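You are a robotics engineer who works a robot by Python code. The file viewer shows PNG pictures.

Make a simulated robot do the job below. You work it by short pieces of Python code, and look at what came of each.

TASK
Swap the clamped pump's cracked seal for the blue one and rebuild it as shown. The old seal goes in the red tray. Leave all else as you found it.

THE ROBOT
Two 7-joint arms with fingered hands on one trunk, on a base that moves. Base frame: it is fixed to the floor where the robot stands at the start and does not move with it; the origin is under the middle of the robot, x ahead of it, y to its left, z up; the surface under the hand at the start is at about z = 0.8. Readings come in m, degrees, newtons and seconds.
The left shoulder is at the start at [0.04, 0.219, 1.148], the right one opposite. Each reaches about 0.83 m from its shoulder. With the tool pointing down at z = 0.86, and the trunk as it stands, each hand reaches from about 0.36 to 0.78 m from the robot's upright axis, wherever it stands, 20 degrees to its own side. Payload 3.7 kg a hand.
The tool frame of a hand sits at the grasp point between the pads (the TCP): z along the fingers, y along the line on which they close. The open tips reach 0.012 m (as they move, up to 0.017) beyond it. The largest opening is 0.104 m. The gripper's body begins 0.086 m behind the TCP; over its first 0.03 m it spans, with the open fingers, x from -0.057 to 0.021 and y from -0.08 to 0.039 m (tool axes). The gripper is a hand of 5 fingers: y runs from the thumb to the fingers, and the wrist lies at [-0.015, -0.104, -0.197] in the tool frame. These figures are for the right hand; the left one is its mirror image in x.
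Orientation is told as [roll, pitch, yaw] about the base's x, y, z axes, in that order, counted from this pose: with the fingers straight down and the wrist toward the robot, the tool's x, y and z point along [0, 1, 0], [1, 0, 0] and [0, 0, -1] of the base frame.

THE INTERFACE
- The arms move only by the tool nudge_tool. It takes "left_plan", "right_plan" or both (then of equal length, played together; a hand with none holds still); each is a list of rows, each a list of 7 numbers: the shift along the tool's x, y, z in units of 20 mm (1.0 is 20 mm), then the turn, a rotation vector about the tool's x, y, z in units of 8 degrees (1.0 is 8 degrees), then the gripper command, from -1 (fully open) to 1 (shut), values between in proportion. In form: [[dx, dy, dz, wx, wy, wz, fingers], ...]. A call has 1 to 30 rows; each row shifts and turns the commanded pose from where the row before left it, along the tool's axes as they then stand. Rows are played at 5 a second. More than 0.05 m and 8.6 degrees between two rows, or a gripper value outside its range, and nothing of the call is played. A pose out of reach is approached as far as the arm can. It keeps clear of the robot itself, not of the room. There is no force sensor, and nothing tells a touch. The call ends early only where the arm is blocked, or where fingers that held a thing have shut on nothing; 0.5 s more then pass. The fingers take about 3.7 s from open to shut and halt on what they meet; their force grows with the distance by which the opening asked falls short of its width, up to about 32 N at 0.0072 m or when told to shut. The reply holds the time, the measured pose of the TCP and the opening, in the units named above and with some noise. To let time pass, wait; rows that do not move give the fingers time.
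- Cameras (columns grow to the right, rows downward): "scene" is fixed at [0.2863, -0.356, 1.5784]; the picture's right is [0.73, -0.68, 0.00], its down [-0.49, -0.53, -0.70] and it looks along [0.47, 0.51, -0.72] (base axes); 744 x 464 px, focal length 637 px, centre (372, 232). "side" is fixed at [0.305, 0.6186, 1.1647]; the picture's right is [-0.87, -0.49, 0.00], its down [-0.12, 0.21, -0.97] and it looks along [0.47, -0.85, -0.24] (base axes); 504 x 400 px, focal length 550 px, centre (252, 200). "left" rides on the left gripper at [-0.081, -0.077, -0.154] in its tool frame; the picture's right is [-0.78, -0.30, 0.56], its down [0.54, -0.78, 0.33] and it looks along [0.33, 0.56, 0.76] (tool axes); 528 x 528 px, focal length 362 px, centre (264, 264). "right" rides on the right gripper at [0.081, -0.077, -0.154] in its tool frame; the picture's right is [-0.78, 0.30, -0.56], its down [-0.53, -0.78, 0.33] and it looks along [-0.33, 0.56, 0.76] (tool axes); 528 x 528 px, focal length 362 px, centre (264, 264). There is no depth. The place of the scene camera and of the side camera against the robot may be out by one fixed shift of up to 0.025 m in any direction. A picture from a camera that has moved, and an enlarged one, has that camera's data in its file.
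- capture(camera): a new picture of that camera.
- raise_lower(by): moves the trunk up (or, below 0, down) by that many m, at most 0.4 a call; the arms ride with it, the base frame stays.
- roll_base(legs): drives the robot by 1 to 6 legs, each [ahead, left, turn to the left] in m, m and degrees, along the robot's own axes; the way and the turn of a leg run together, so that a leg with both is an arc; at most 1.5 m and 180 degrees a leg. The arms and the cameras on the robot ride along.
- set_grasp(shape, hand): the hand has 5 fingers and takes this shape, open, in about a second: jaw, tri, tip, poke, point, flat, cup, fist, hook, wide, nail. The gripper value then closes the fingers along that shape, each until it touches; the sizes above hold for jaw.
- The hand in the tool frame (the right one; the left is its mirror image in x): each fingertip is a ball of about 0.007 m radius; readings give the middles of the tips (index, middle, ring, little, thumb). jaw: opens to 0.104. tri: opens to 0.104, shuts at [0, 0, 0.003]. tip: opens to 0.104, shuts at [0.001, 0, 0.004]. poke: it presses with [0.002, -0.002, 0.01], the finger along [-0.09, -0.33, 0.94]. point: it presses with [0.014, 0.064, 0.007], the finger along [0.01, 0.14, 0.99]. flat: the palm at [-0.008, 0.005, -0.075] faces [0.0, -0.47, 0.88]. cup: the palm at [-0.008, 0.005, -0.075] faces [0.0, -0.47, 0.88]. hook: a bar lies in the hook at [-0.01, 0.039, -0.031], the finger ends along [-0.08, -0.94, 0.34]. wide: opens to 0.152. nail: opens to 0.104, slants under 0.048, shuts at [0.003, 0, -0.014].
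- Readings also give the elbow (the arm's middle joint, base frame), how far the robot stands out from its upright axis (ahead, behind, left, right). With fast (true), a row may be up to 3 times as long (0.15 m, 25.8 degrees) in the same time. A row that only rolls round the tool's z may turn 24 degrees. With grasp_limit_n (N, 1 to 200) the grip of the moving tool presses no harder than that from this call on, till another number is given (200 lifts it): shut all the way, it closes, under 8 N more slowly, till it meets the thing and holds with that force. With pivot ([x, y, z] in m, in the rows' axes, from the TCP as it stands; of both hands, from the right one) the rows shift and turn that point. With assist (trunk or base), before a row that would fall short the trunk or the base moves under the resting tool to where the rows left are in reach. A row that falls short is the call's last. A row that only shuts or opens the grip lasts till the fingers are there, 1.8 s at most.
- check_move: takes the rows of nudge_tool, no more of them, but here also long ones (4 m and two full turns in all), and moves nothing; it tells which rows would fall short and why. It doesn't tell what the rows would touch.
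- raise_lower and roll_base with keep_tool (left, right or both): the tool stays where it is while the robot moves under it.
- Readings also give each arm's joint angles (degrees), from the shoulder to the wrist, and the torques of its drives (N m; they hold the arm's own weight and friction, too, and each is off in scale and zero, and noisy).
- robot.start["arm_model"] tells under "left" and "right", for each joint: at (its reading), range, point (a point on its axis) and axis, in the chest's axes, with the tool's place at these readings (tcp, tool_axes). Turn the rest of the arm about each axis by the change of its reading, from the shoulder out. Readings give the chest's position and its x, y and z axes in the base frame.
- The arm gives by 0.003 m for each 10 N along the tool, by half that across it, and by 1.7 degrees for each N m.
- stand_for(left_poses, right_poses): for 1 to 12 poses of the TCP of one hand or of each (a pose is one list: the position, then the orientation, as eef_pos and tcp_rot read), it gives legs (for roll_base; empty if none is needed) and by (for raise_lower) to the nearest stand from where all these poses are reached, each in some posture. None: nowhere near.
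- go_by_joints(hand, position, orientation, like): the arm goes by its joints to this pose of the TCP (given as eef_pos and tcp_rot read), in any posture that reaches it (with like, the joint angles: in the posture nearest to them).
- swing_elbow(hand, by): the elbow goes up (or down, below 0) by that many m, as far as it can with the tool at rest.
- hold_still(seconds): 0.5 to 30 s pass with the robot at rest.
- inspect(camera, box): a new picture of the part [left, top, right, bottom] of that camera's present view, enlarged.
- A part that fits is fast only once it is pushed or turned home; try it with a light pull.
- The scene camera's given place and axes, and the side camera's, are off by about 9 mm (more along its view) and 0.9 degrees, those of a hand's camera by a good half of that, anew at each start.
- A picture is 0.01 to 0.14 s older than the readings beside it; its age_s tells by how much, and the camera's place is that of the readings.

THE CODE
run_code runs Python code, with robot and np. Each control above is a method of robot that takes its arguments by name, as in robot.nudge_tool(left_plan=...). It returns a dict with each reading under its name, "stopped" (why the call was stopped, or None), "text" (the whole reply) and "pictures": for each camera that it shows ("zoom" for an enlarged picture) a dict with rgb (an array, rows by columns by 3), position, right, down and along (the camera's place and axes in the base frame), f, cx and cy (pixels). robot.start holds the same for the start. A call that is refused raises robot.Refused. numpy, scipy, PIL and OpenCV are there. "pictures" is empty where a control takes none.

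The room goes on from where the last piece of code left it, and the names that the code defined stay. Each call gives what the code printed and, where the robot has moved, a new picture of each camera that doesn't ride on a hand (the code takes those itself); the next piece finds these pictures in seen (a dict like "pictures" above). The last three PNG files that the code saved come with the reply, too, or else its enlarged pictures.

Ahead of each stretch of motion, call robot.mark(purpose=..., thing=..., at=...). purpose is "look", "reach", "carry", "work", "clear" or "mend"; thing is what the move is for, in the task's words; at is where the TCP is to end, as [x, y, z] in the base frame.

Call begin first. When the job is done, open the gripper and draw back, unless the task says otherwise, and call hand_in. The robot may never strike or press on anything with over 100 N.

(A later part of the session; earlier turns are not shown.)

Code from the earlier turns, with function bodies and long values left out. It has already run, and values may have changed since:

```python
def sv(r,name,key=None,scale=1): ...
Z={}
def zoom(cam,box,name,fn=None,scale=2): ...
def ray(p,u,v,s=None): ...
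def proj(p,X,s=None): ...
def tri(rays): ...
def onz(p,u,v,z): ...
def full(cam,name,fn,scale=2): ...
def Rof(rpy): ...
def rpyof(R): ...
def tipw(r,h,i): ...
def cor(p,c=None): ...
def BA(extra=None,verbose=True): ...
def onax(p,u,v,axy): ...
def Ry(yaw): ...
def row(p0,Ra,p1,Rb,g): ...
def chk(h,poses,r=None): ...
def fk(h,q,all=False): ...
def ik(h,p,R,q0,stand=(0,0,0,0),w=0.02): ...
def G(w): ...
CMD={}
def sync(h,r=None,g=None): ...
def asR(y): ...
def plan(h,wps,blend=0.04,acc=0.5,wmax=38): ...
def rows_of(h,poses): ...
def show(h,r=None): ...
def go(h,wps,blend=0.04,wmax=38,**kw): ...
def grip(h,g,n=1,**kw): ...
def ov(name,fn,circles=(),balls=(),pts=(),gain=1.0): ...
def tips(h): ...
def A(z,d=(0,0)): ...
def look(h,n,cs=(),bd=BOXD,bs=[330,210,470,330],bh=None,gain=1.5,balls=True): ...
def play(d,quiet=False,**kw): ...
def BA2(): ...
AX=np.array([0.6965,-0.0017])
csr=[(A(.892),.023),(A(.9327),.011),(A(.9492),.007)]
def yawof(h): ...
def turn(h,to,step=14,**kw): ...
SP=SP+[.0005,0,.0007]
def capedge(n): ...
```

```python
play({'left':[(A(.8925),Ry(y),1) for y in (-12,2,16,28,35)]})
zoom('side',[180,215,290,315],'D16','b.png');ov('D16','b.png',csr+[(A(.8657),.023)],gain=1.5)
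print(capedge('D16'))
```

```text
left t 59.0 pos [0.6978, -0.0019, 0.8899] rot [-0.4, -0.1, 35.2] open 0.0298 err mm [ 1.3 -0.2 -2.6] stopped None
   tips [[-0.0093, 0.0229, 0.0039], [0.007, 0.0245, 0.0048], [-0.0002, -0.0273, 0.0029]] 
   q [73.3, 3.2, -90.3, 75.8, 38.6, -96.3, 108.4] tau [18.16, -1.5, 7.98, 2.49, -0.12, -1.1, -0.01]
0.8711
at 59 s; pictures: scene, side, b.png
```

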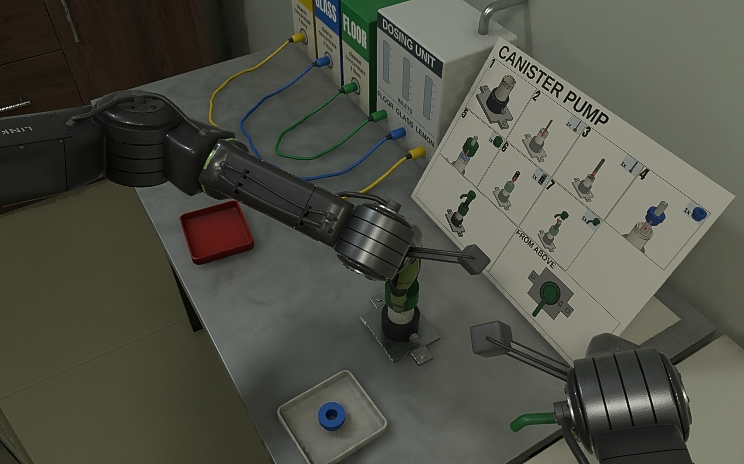

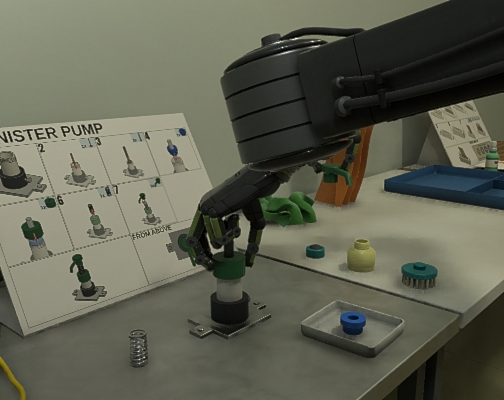

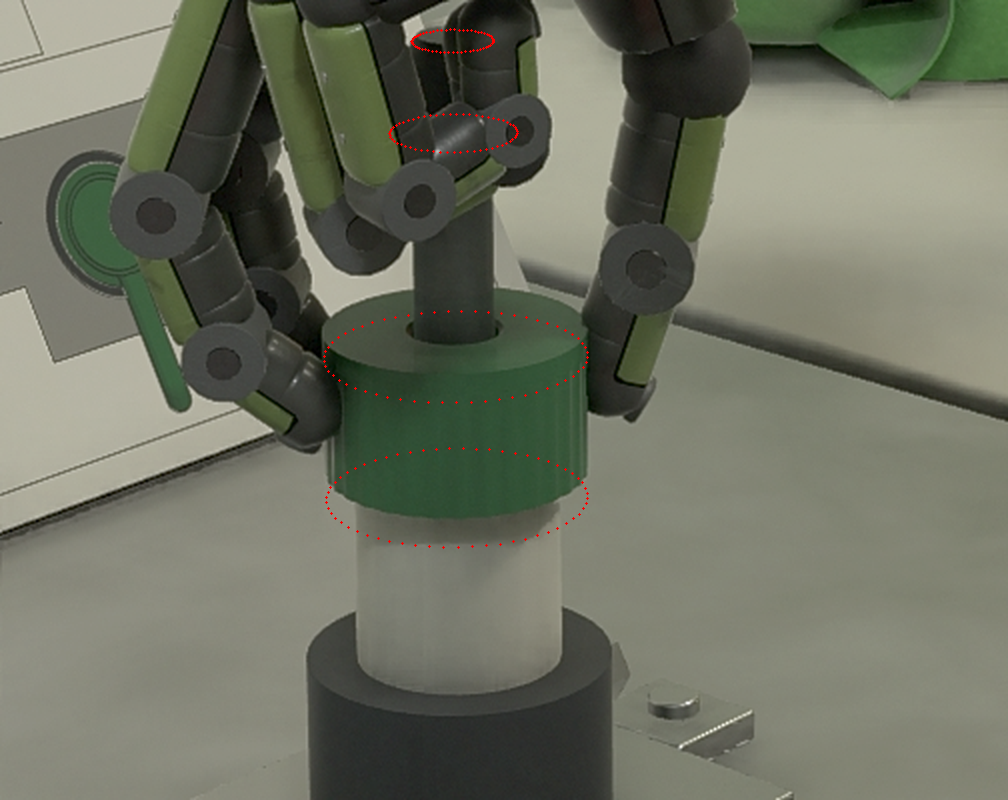

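```python
turn('left',80)
zoom('side',[180,215,290,315],'D17','b.png');ov('D17','b.png',csr+[(A(.8657),.023)],gain=1.5)
print(capedge('D17'))
```

```text
left t 60.4 pos [0.6974, 0.0, 0.8899] rot [-0.1, 0.2, 79.9] open 0.03 err mm [ 0.9  1.7 -2.6] stopped None
   tips [[-0.0091, 0.0228, 0.0035], [0.0092, 0.0238, 0.0042], [-0.0024, -0.0283, 0.0023]] 
   q [75.0, -14.3, -89.1, 41.3, 50.6, -108.4, 133.8] tau [18.92, -2.75, 5.1, 1.42, -0.14, -0.84, 0.0]
0.8716
at 60 s; pictures: scene, side, b.png
```

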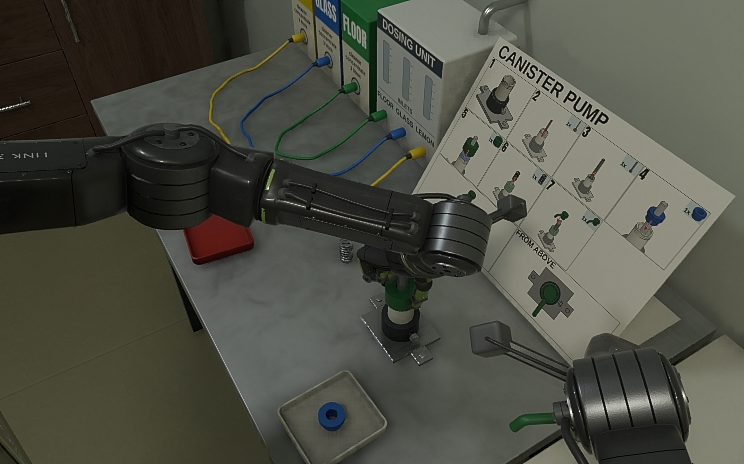

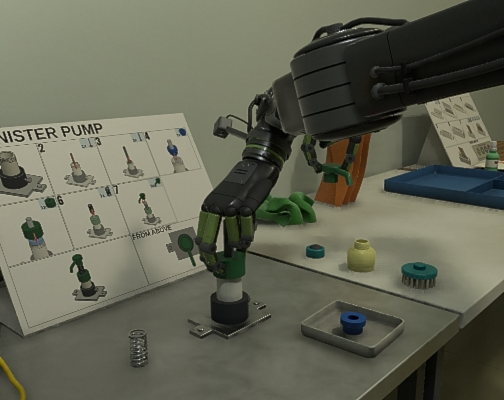

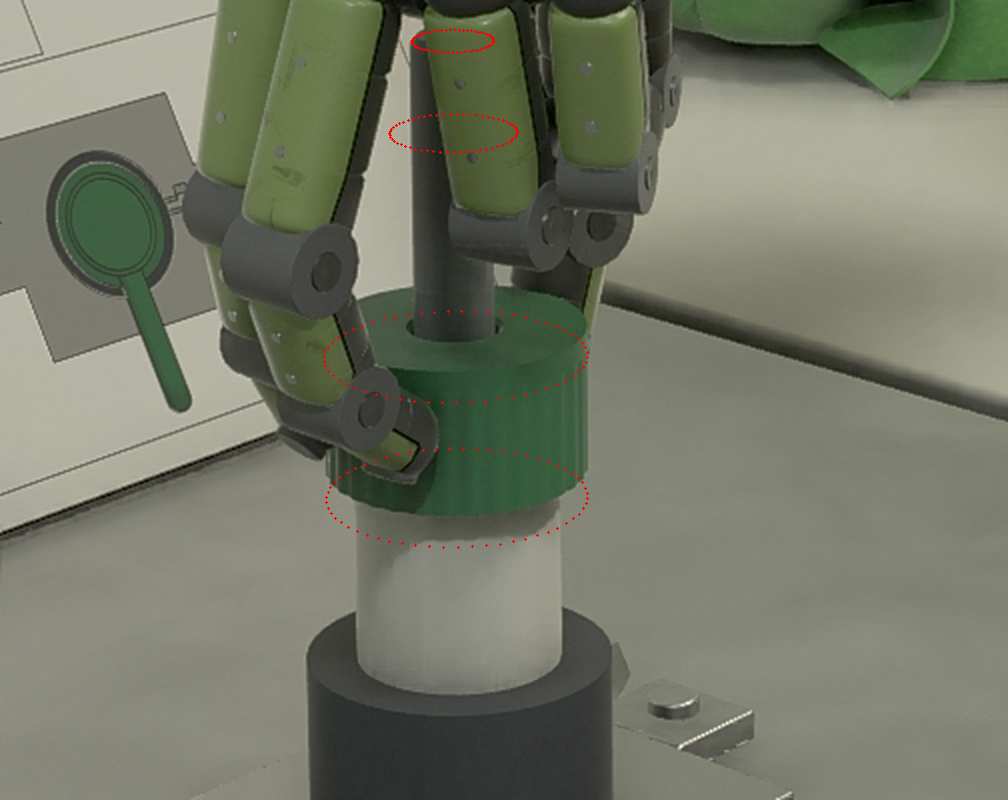

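```python
robot.mark(purpose='work',thing='cap',at=list(A(.894)))
play({'left':[(A(.8905),Ry(80),G(.06))]*2},quiet=True)
turn('left',-100,20)
grip('left',1,2)
play({'left':[(A(.8925),Ry(-96),1),(A(.8935),Ry(-88),1)]+[(A(.8935),Ry(y),1) for y in (-74,-60,-46,-32,-18,-4,8,15)]})
zoom('side',[180,215,290,315],'D18','b.png');ov('D18','b.png',csr+[(A(.8657),.023)],gain=1.5)
print(capedge('D18'))
```

```text
left t 65.3 pos [0.6949, -0.0019, 0.8914] rot [-0.2, 0.0, -99.8] open 0.0601 err mm [-1.6 -0.2  0.9] stopped None
   tips [[-0.0092, 0.0374, 0.0038], [0.0088, 0.038, 0.0045], [-0.0003, -0.0382, 0.0027]] 
   q [73.9, 11.6, -82.8, 52.4, 109.6, -66.6, -68.6] tau [18.91, 0.69, 6.79, 1.07, 0.79, 0.06, 0.05]
left t 67.2 pos [0.6947, -0.0014, 0.8914] rot [-0.2, 0.0, -99.9] open 0.0324 err mm [-1.8  0.3  0.9] stopped None
   tips [[-0.0087, 0.0242, 0.0042], [0.0081, 0.0248, 0.0041], [-0.0015, -0.0268, 0.0033]] 
   q [73.9, 11.6, -82.8, 52.3, 109.6, -66.7, -68.7] tau [19.71, 0.59, 7.0, 0.97, 0.59, 0.46, 0.07]
left t 69.6 pos [0.6965, -0.0013, 0.8923] rot [-0.4, 0.1, 15.0] open 0.0317 err mm [ 0.   0.4 -1.2] stopped None
   tips [[-0.0087, 0.0242, 0.0042], [0.0081, 0.0248, 0.0041], [0.0004, -0.0273, 0.0026]] 
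   q [75.0, 10.0, -92.7, 84.1, 38.3, -84.4, 94.5] tau [17.48, 0.78, 7.97, 1.01, -0.61, -0.59, 0.08]
0.8727
at 70 s; pictures: scene, side, b.png
```

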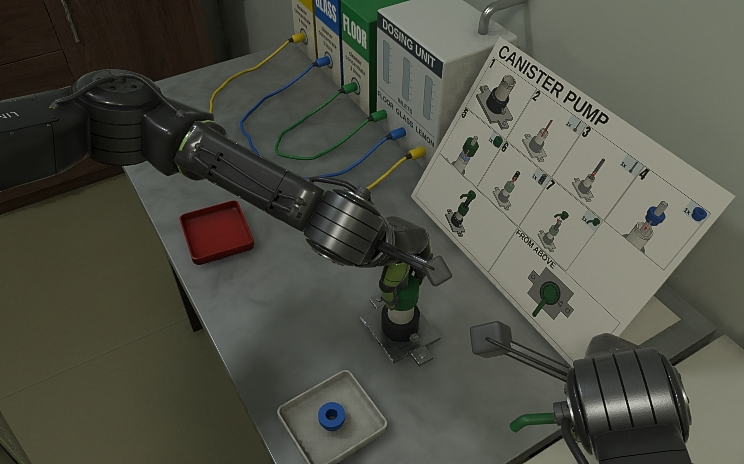

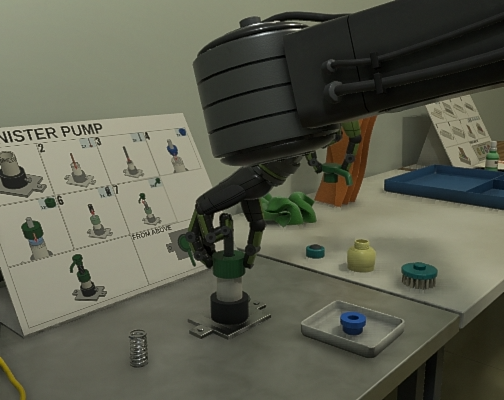

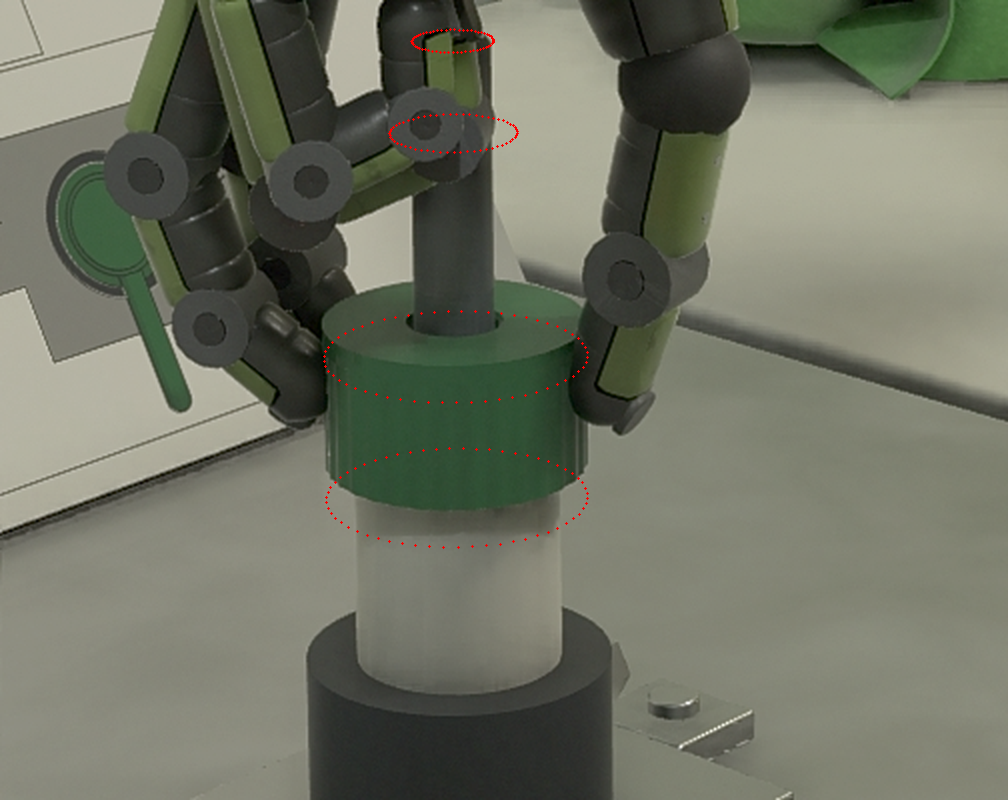

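```python
play({'left':[(A(.895),Ry(y),1) for y in (22,35,48,61,73,80)]})
zoom('side',[180,215,290,315],'D19','b.png');ov('D19','b.png',csr+[(A(.8657),.023)],gain=1.5)
print(capedge('D19'))
```

```text
left t 71.1 pos [0.6981, -0.0019, 0.8928] rot [0.2, 0.0, 80.1] open 0.0316 err mm [ 1.6 -0.2 -2.2] stopped None
   tips [[-0.0087, 0.0242, 0.0042], [0.0081, 0.0248, 0.0041], [0.0004, -0.0273, 0.0026]] 
   q [73.7, -14.9, -85.3, 40.3, 46.4, -109.8, 132.3] tau [18.73, -2.61, 5.15, 2.11, -0.14, -1.27, 0.05]
0.873
at 71 s; pictures: scene, side, b.png
```

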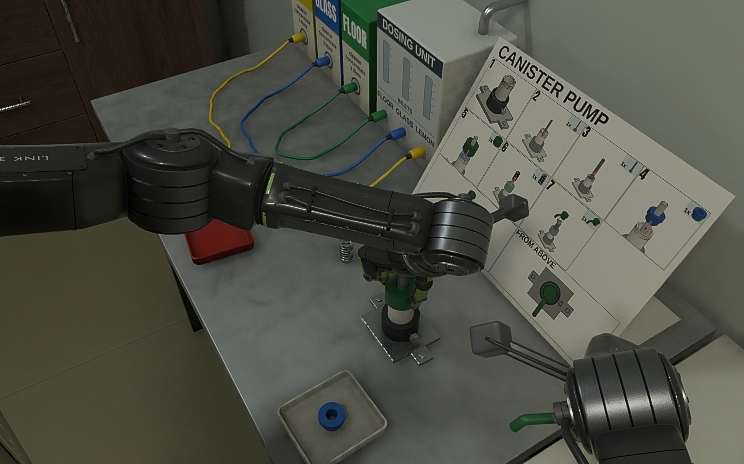

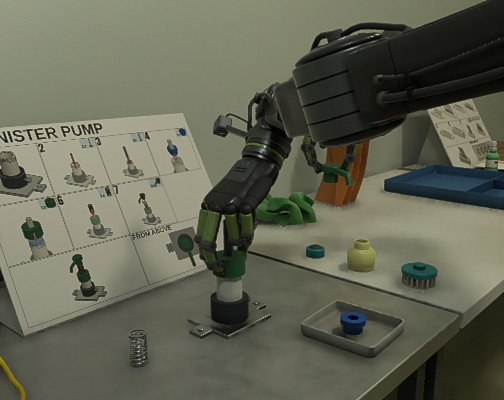

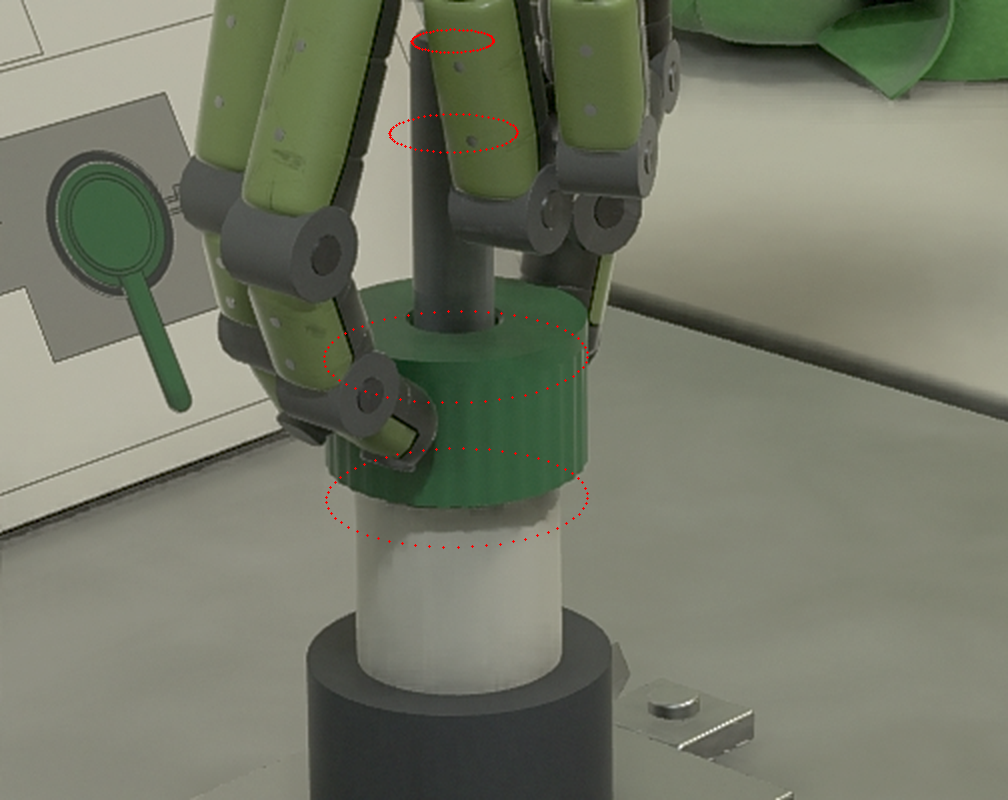

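```python
robot.mark(purpose='work',thing='cap',at=list(A(.896)))
play({'left':[(A(.892),Ry(80),G(.06))]*2},quiet=True)
turn('left',-100,20)
zoom('side',[180,215,290,315],'D20a','b.png');print(capedge('D20a'))
grip('left',1,2)
play({'left':[(A(.894),Ry(-96),1),(A(.8955),Ry(-88),1)]+[(A(.8955),Ry(y),1) for y in (-74,-60,-46,-32,-20)]})
zoom('side',[180,215,290,315],'D20','b.png');ov('D20','b.png',csr+[(A(.8657),.023)],gain=1.5)
print(capedge('D20'))
```

```text
left t 75.7 pos [0.696, -0.0018, 0.8922] rot [-0.1, -0.2, -100.0] open 0.0604 err mm [-0.5 -0.1  0.2] stopped None
   tips [[-0.0088, 0.0373, 0.0043], [0.0089, 0.037, 0.004], [0.0003, -0.0381, 0.0033]] 
   q [74.2, 12.1, -83.3, 53.0, 110.3, -66.3, -68.7] tau [18.27, 0.94, 6.42, 1.46, 0.76, 0.19, 0.1]
0.873
left t 77.6 pos [0.6957, -0.0022, 0.8922] rot [0.0, -0.3, -100.0] open 0.0334 err mm [-0.8 -0.5  0.2] stopped None
   tips [[-0.0085, 0.024, 0.0036], [0.0097, 0.0252, 0.0037], [-0.0013, -0.0274, 0.0036]] 
   q [74.2, 12.2, -83.3, 53.1, 110.3, -66.2, -68.7] tau [18.68, 1.8, 6.44, 0.8, 0.46, 0.06, 0.04]
left t 79.4 pos [0.6956, -0.0008, 0.8926] rot [-0.1, -0.3, -20.1] open 0.0311 err mm [-0.9  0.9 -2.9] stopped None
   tips [[-0.0085, 0.024, 0.0036], [0.0097, 0.0252, 0.0037], [-0.0013, -0.0274, 0.0036]] 
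   q [78.7, 19.6, -97.2, 89.5, 45.4, -58.2, 64.4] tau [20.77, 2.23, 10.28, 0.42, -1.4, -0.01, 0.11]
0.8742
at 79 s; pictures: scene, side, b.png
```

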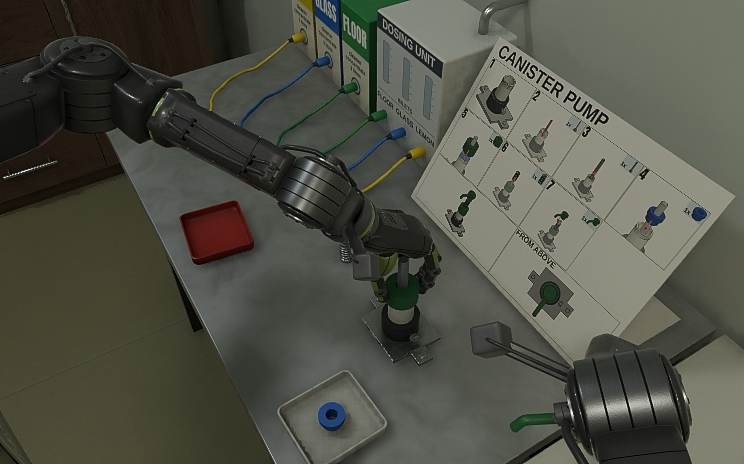

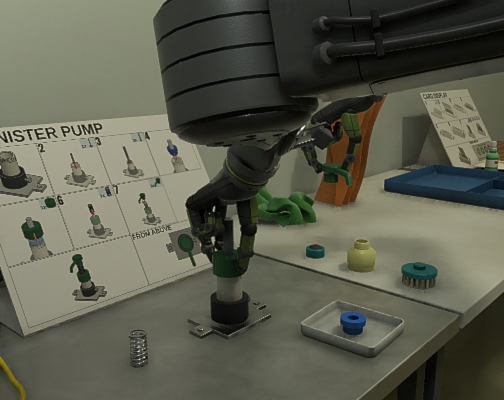

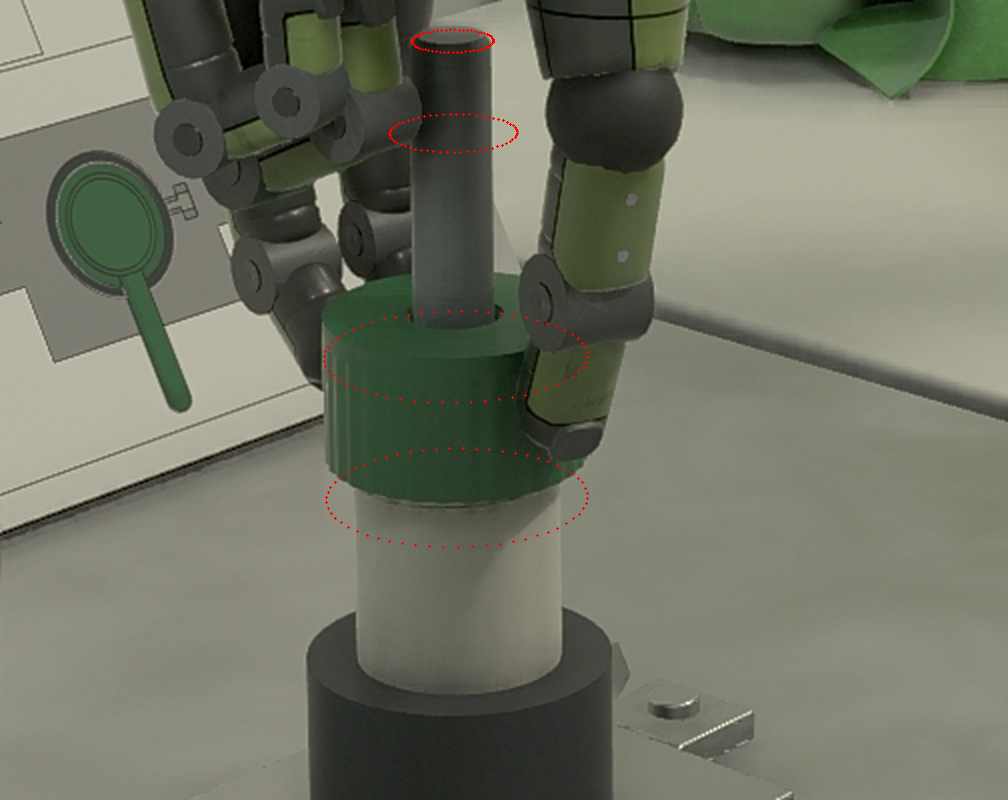

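```python
turn('left',80)
zoom('side',[180,215,290,315],'D21','b.png');ov('D21','b.png',csr+[(A(.8657),.023)],gain=1.5)
print(capedge('D21'))
```

```text
left t 81.8 pos [0.6962, -0.0014, 0.8935] rot [-0.1, -0.2, 80.4] open 0.0313 err mm [-0.3  0.3 -2. ] stopped None
   tips [[-0.0085, 0.024, 0.0036], [0.0097, 0.0252, 0.0037], [-0.0002, -0.0273, 0.0034]] 
   q [74.4, -15.2, -86.6, 39.7, 48.0, -109.4, 132.9] tau [18.65, -2.03, 5.25, 1.75, -0.34, -1.2, 0.13]
0.8749
at 82 s; pictures: scene, side, b.png
```

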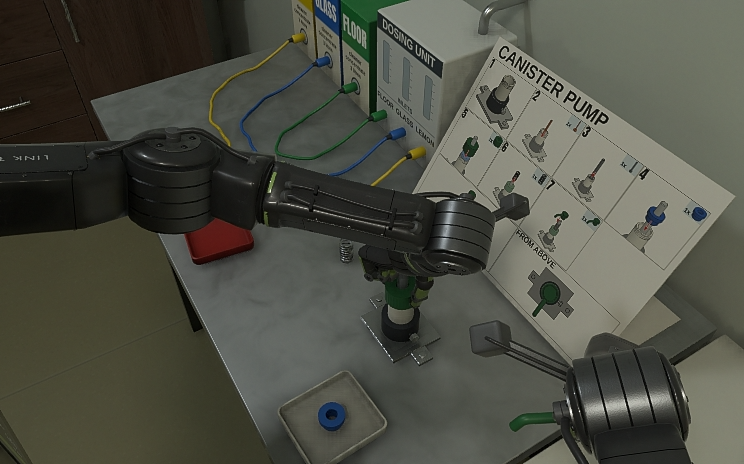

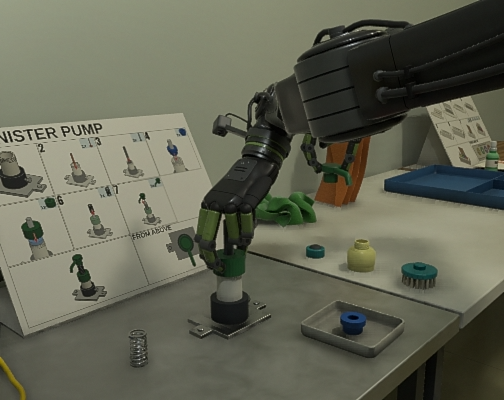

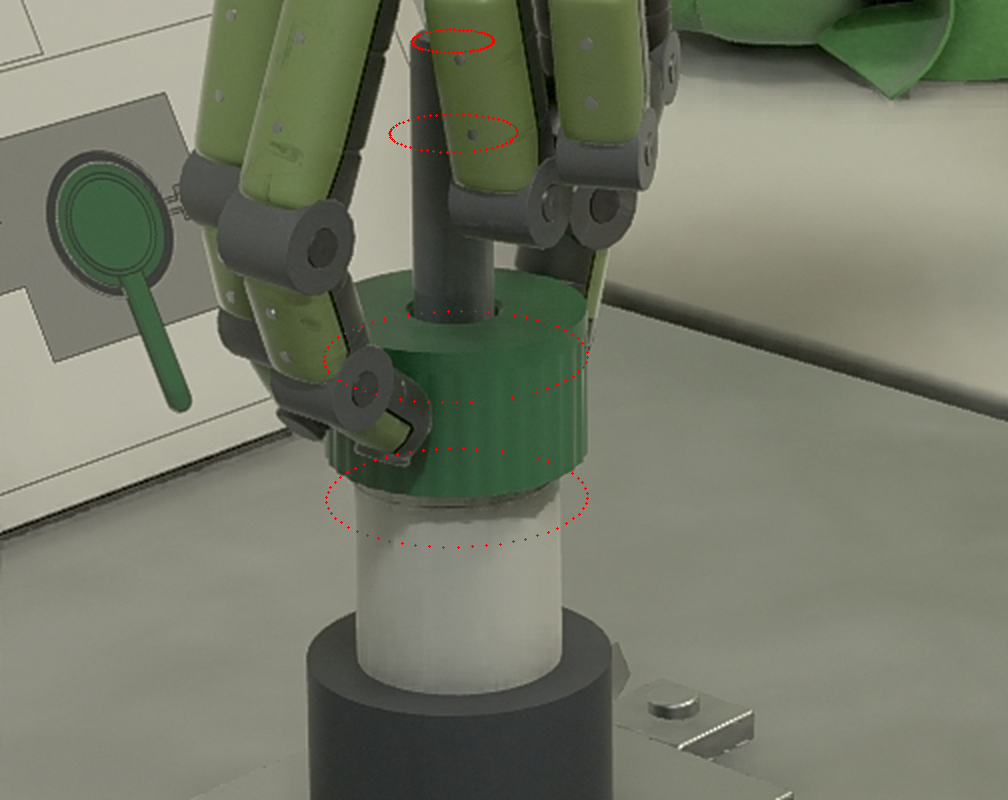

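```python
def side(n):
    zoom('side',[180,215,290,315],n,'b.png');ov(n,'b.png',csr+[(A(.8657),.023)],gain=1.5);e=capedge(n);print('cap edge',e);return e
def unscrew(e0,n):
    z=e0+.019
    robot.mark(purpose='work',thing='cap',at=list(A(z+.0035)))
    play({'left':[(A(z),CMD['left'][1],G(.06))]*2},quiet=True)
    turn('left',-108,20,quiet=True)
    grip('left',1,2,quiet=True)
    play({'left':[(A(z+.002),Ry(-104),1),(A(z+.0037),Ry(-96),1)]+[(A(z+.0037),Ry(y),1) for y in (-82,-68,-54,-40,-28,-20)]})
    e=side(n+'a')
    if e-e0>.0025: return e,True
    turn('left',80);e=side(n+'b')
    return e,e-e0>.0029
e,free=unscrew(.8749,'D22');print(e,free)
```

```text
left t 91.6 pos [0.6953, -0.0029, 0.8979] rot [-0.1, -0.6, -20.0] open 0.0337 err mm [-1.2 -1.2  0.3] stopped None
   tips [[-0.0077, 0.0244, 0.0035], [0.0092, 0.0241, 0.0033], [-0.0009, -0.0277, 0.0028]] 
   q [78.1, 19.7, -95.9, 90.1, 44.7, -59.4, 64.1] tau [15.7, 0.13, 7.94, 1.34, -0.08, 0.05, 0.08]
cap edge 0.8786
0.8786 True
at 92 s; pictures: scene, side, b.png
```

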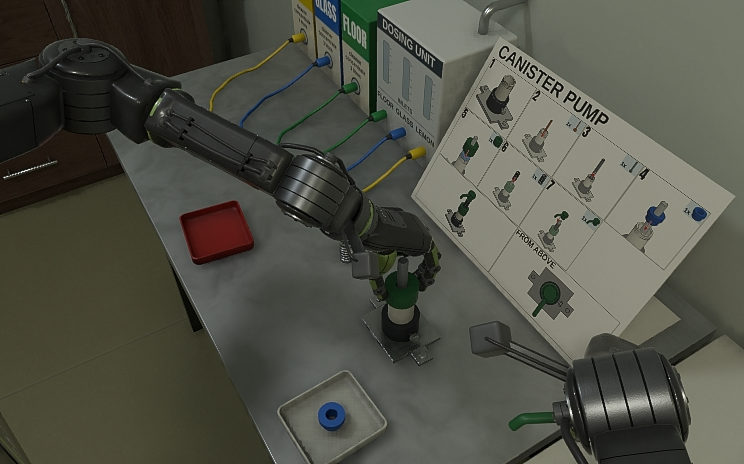

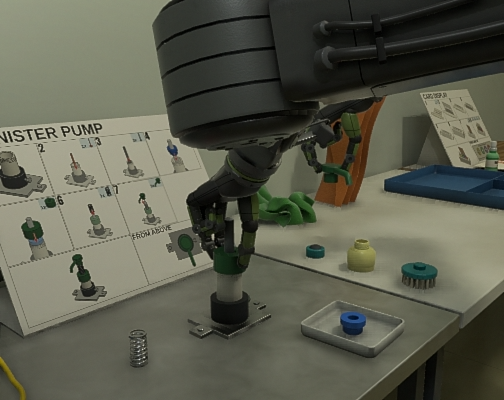

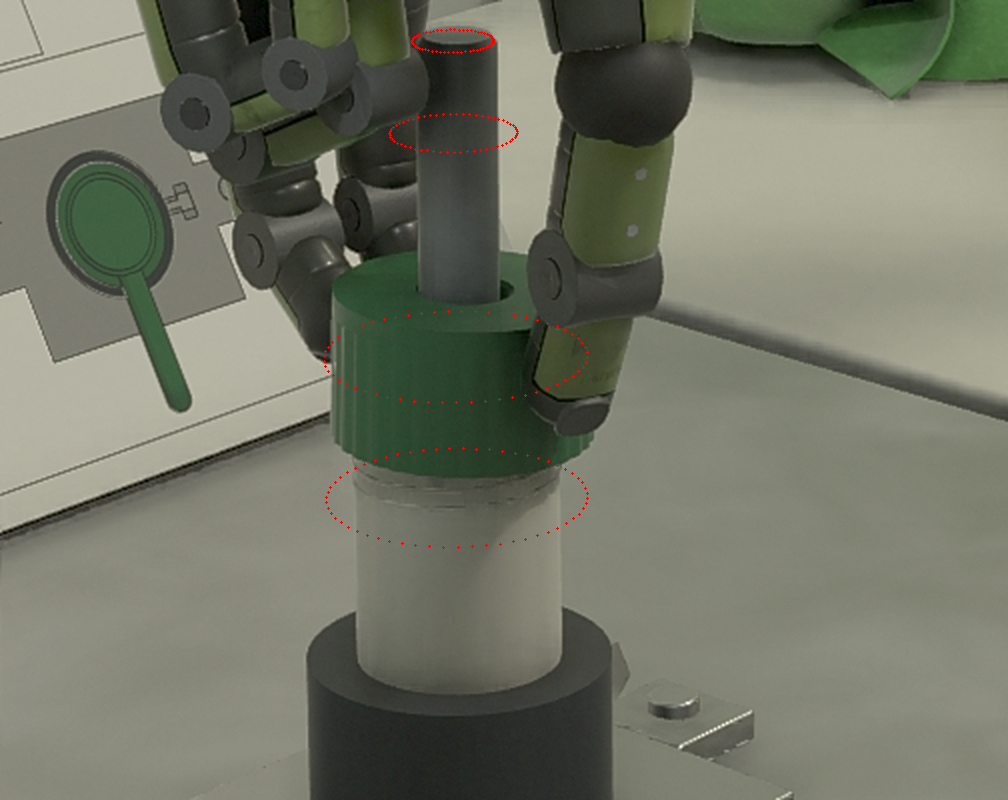

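```python
from scipy.ndimage import map_coordinates, gaussian_filter
def lat(name,z,rad,xy=None,dz=0.0015,win=0.003):
    """sideways offset (m) of an upright cylinder's two outline edges from xy, at height z; and the direction of that offset"""
    p=Z[name];q=cor(p);xy=AX if xy is None else np.array(xy[:2]);d=xy-q['position'][:2];d/=np.linalg.norm(d);t=np.array([d[1],-d[0]])
    im=np.log(p['rgb'].astype(float)+15);out=[]
    for sg in(-1,1):
        s=sg*rad+np.arange(-win,win,.00005);prof=0
        for zz in np.linspace(z-dz,z+dz,9):
            uv=proj(q,np.c_[xy[0]+s*t[0],xy[1]+s*t[1],0*s+zz],1)
            prof=prof+np.stack([map_coordinates(im[...,c],[uv[:,1],uv[:,0]],order=1) for c in range(3)],-1)/9
        g=np.linalg.norm(np.gradient(gaussian_filter(prof,(4,0)),axis=0),axis=1);out.append(s[np.argmax(g)]-sg*rad)
    print(name,z,'edges mm',np.round(np.array(out)*1e3,2),'dir',t);return np.array(out),t
look('left','23',[(A(.9041),.023),(A(.8778),.023),(A(.9492),.007)],bd=[180,215,290,315],bs=[330,220,470,340],balls=False)
lat('D23',.892,.0228);lat('S23',.885,.0228);lat('D11',.875,.0228);lat('S9',.875,.0228);lat('D9',.94,.007);lat('S9',.94,.007);lat('D9',.9,.007);lat('S9',.9,.007)
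```

```text
D23 0.892 edges mm [ 1.85 -2.6 ] dir [-0.8492 -0.5281]
S23 0.885 edges mm [ 0.55 -0.6 ] dir [ 0.6749 -0.7379]
D11 0.875 edges mm [-1.55  0.15] dir [-0.8492 -0.5281]
S9 0.875 edges mm [-0.65 -0.15] dir [ 0.6749 -0.7379]
D9 0.94 edges mm [-0.2 -0.2] dir [-0.8492 -0.5281]
S9 0.94 edges mm [-0.4  -0.25] dir [ 0.6749 -0.7379]
D9 0.9 edges mm [0.1  2.15] dir [-0.8492 -0.5281]
S9 0.9 edges mm [-0.35 -0.2 ] dir [ 0.6749 -0.7379]
at 92 s; pictures: a.png, b.png, c.png
```

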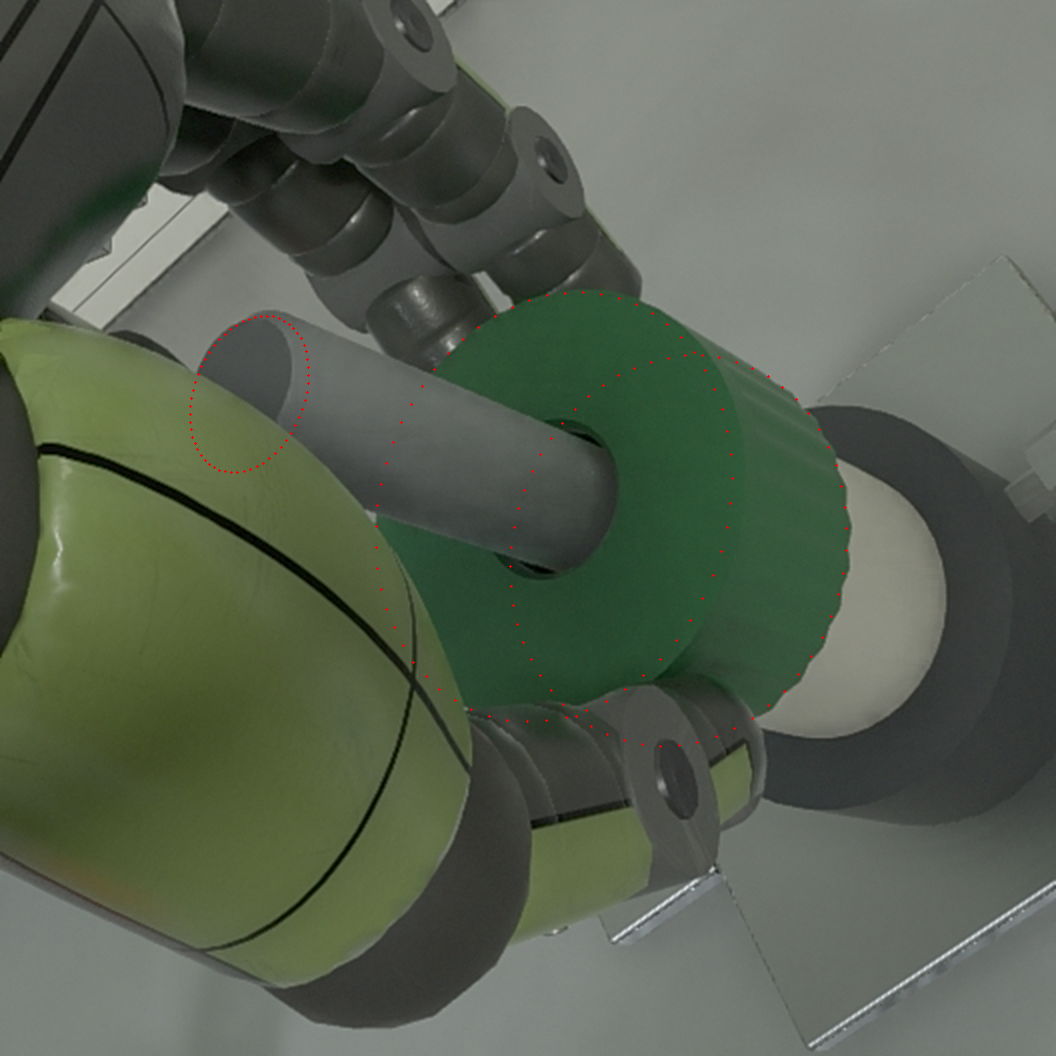

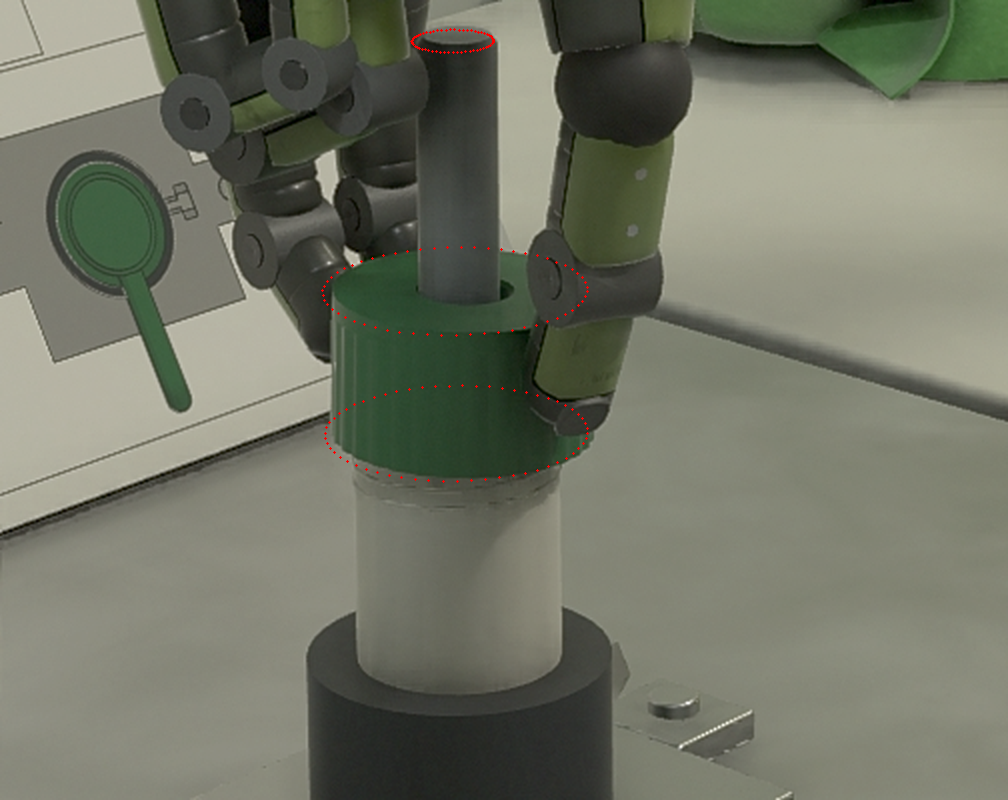

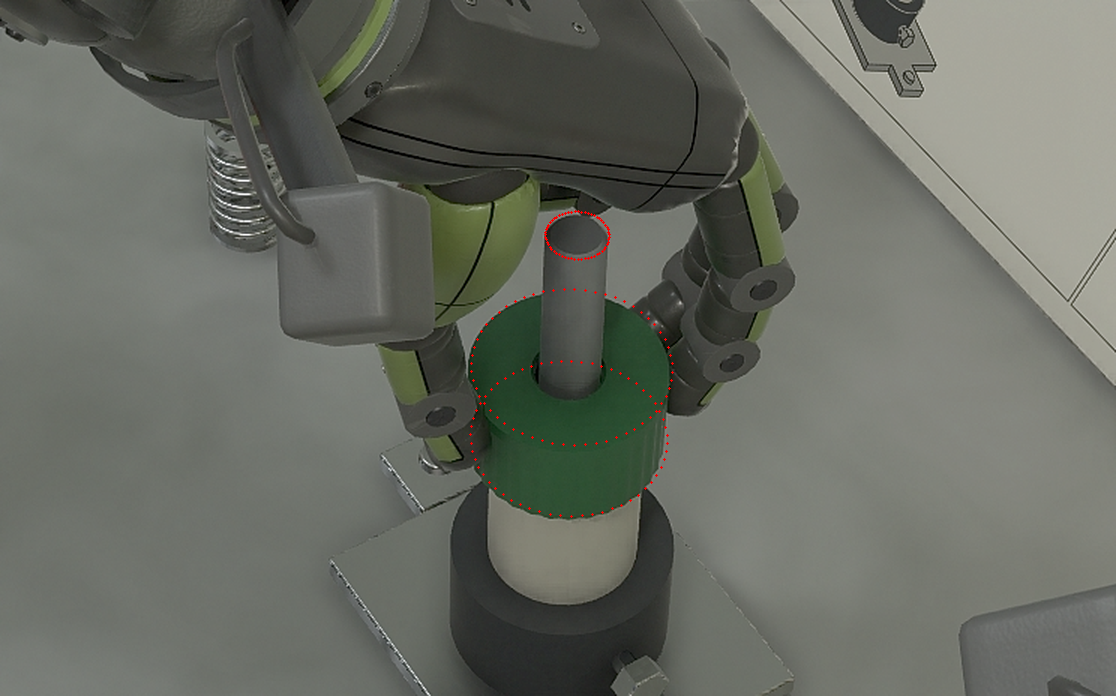

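```python
dC=(.0014,.0009)
CP=np.array([0.615,0.115,0.8197])
robot.mark(purpose='carry',thing='cap',at=list(CP))
go('left',[(A(.900,dC),-20,.02),(A(.985,dC),-20,.06)],blend=.002)
look('left','24',[(A(.9492),.007)],bd=[180,180,290,315],bs=[330,220,470,340],balls=False)
```

```text
left t 93.8 pos [0.6956, -0.0003, 0.9859] rot [0.3, 0.0, -20.1] open 0.0342 err mm [-2.3  0.5  0.9] stopped None
   tips [[-0.0096, 0.0245, 0.0048], [0.0099, 0.024, 0.0037], [0.0001, -0.028, 0.0035]] 
   q [87.0, 20.8, -91.3, 93.4, 55.4, -66.6, 59.8] tau [17.3, 1.74, 8.0, -0.11, -0.39, 0.36, -0.01]
at 94 s; pictures: scene, side, a.png, b.png, c.png
```

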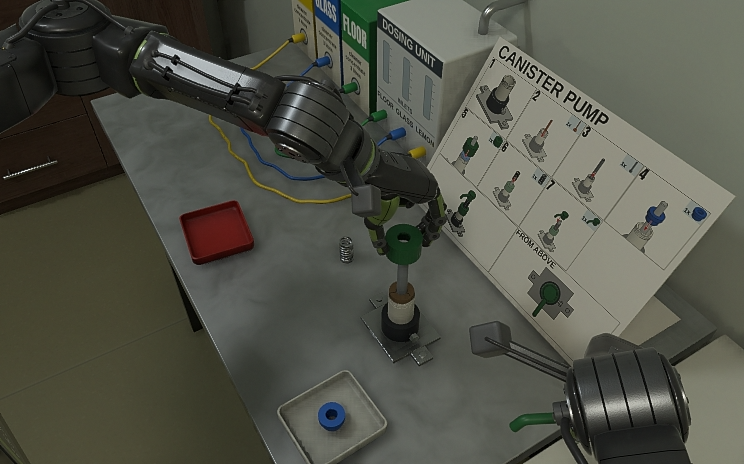

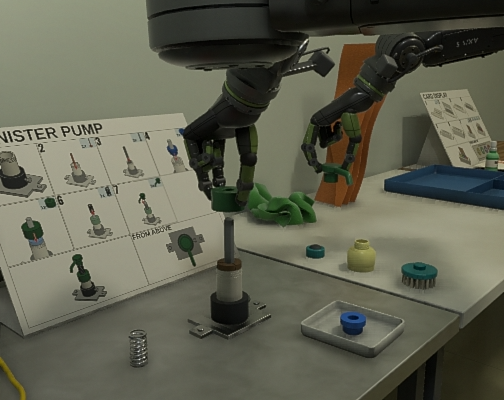

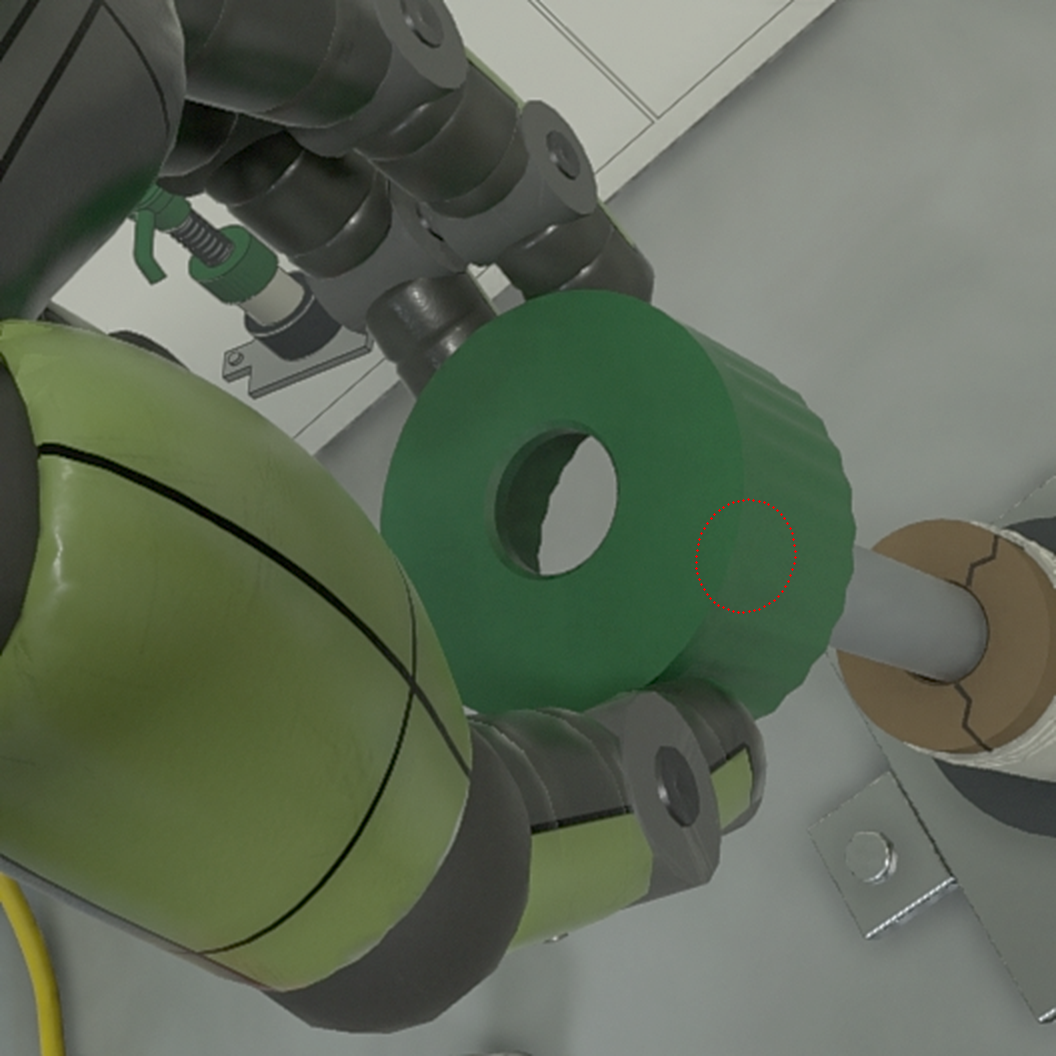

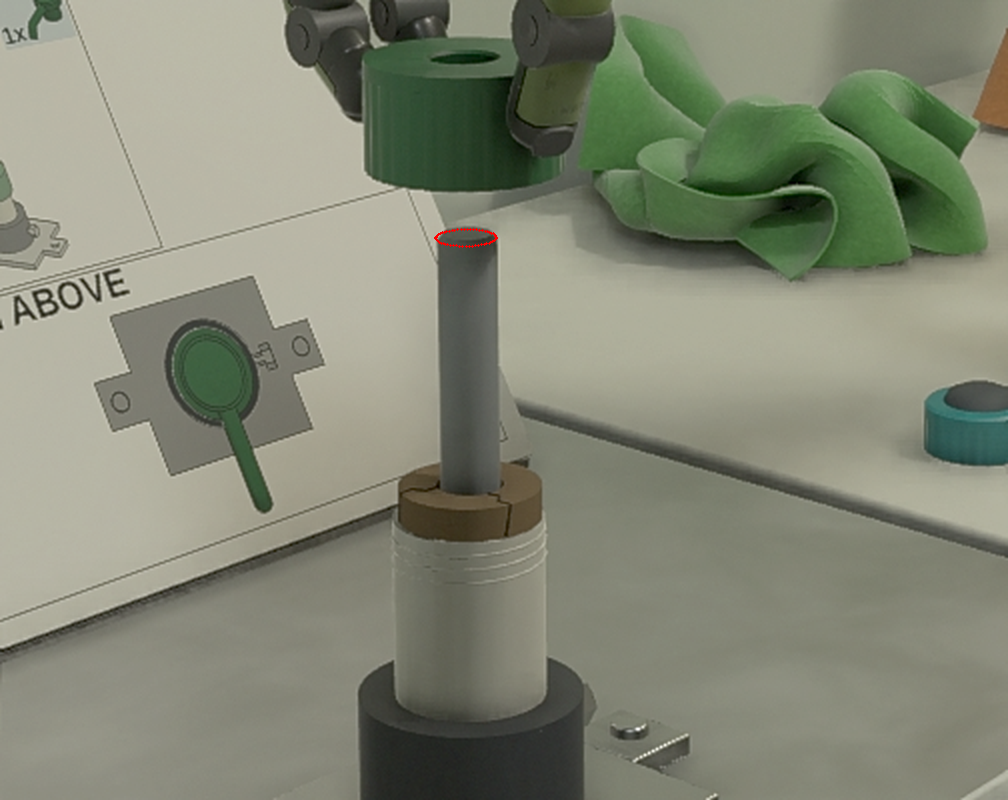

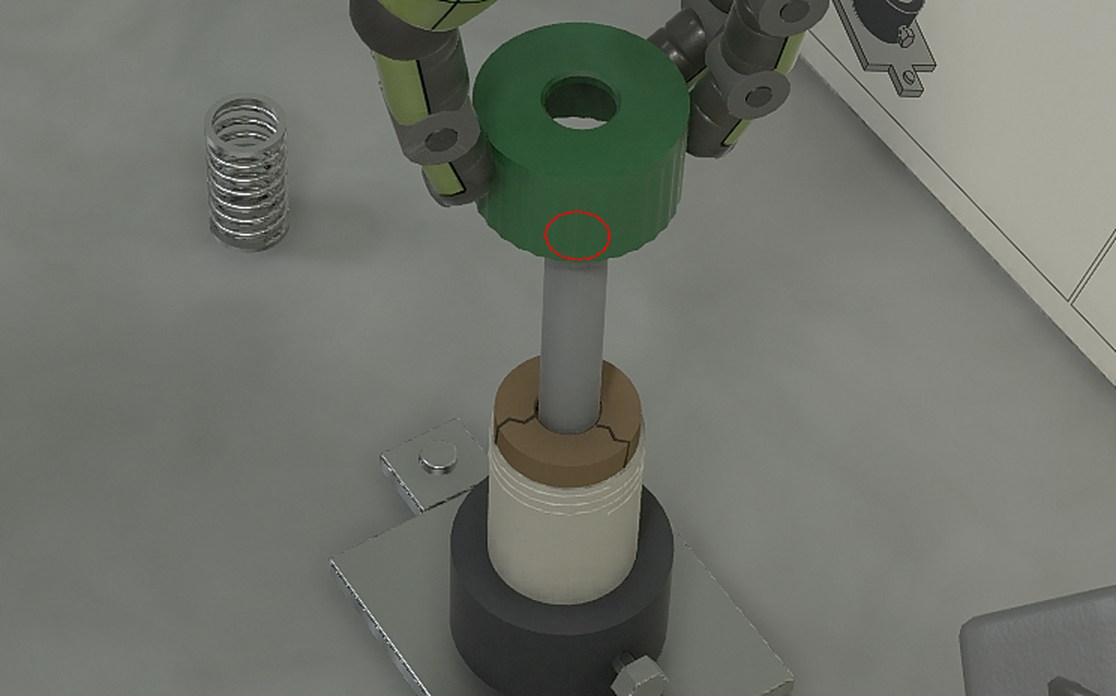

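```python
BS=[190,240,270,304]
zoom('side',BS,'Dseal0','c.png')
q=cor(Z['D24'])
for uv in [(398,485),(542,484),(399,518),(542,517)]: print(onax(q,*uv,A(0)))
d=AX-q['position'][:2];d/=np.linalg.norm(d);print('cap bottom',onax(q,464,191,AX-d*.023),'flange bottom',onax(q,470,542,AX-d*.0168),'top',onax(q,470,509,AX-d*.0168))
go('left',[((.675,.035,.985),-20,.16),(CP+[0,0,.09],-20,.18),(CP+[0,0,.012],-20,.12),(CP,-20,.02)],blend=[.02,.04,0])
zoom('side',[160,310,270,400],'D25','b.png');ov('D25','b.png',[((CP[0]-dC[0],CP[1]-dC[1],.8005),.023)],gain=1.5)
zoom('left',[148,220,368,440],'H25','a.png');ov('H25','a.png',gain=1.5)
ov('Dseal0','c.png',[(A(.8895),.0168),(A(.8812),.0168)],gain=1.5)
```

```text
(0.0166, 0.8887)
(-0.0174, 0.8885)
(0.0165, 0.8805)
(-0.0173, 0.8802)
cap bottom (0.0003, 0.9667) flange bottom (-0.0002, 0.8807) top (-0.0003, 0.8888)
left t 97.0 pos [0.6142, 0.1163, 0.8201] rot [0.2, -0.1, -20.1] open 0.0342 err mm [-0.8  1.3  0.4] stopped None
   tips [[-0.0084, 0.0256, 0.0042], [0.0099, 0.024, 0.0037], [0.0001, -0.028, 0.0035]] 
   q [67.6, 41.5, -100.4, 109.3, 28.2, -54.4, 70.1] tau [12.6, 2.32, 6.83, 1.69, -0.38, 0.15, 0.05]
at 97 s; pictures: scene, side, b.png, a.png, c.png
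```

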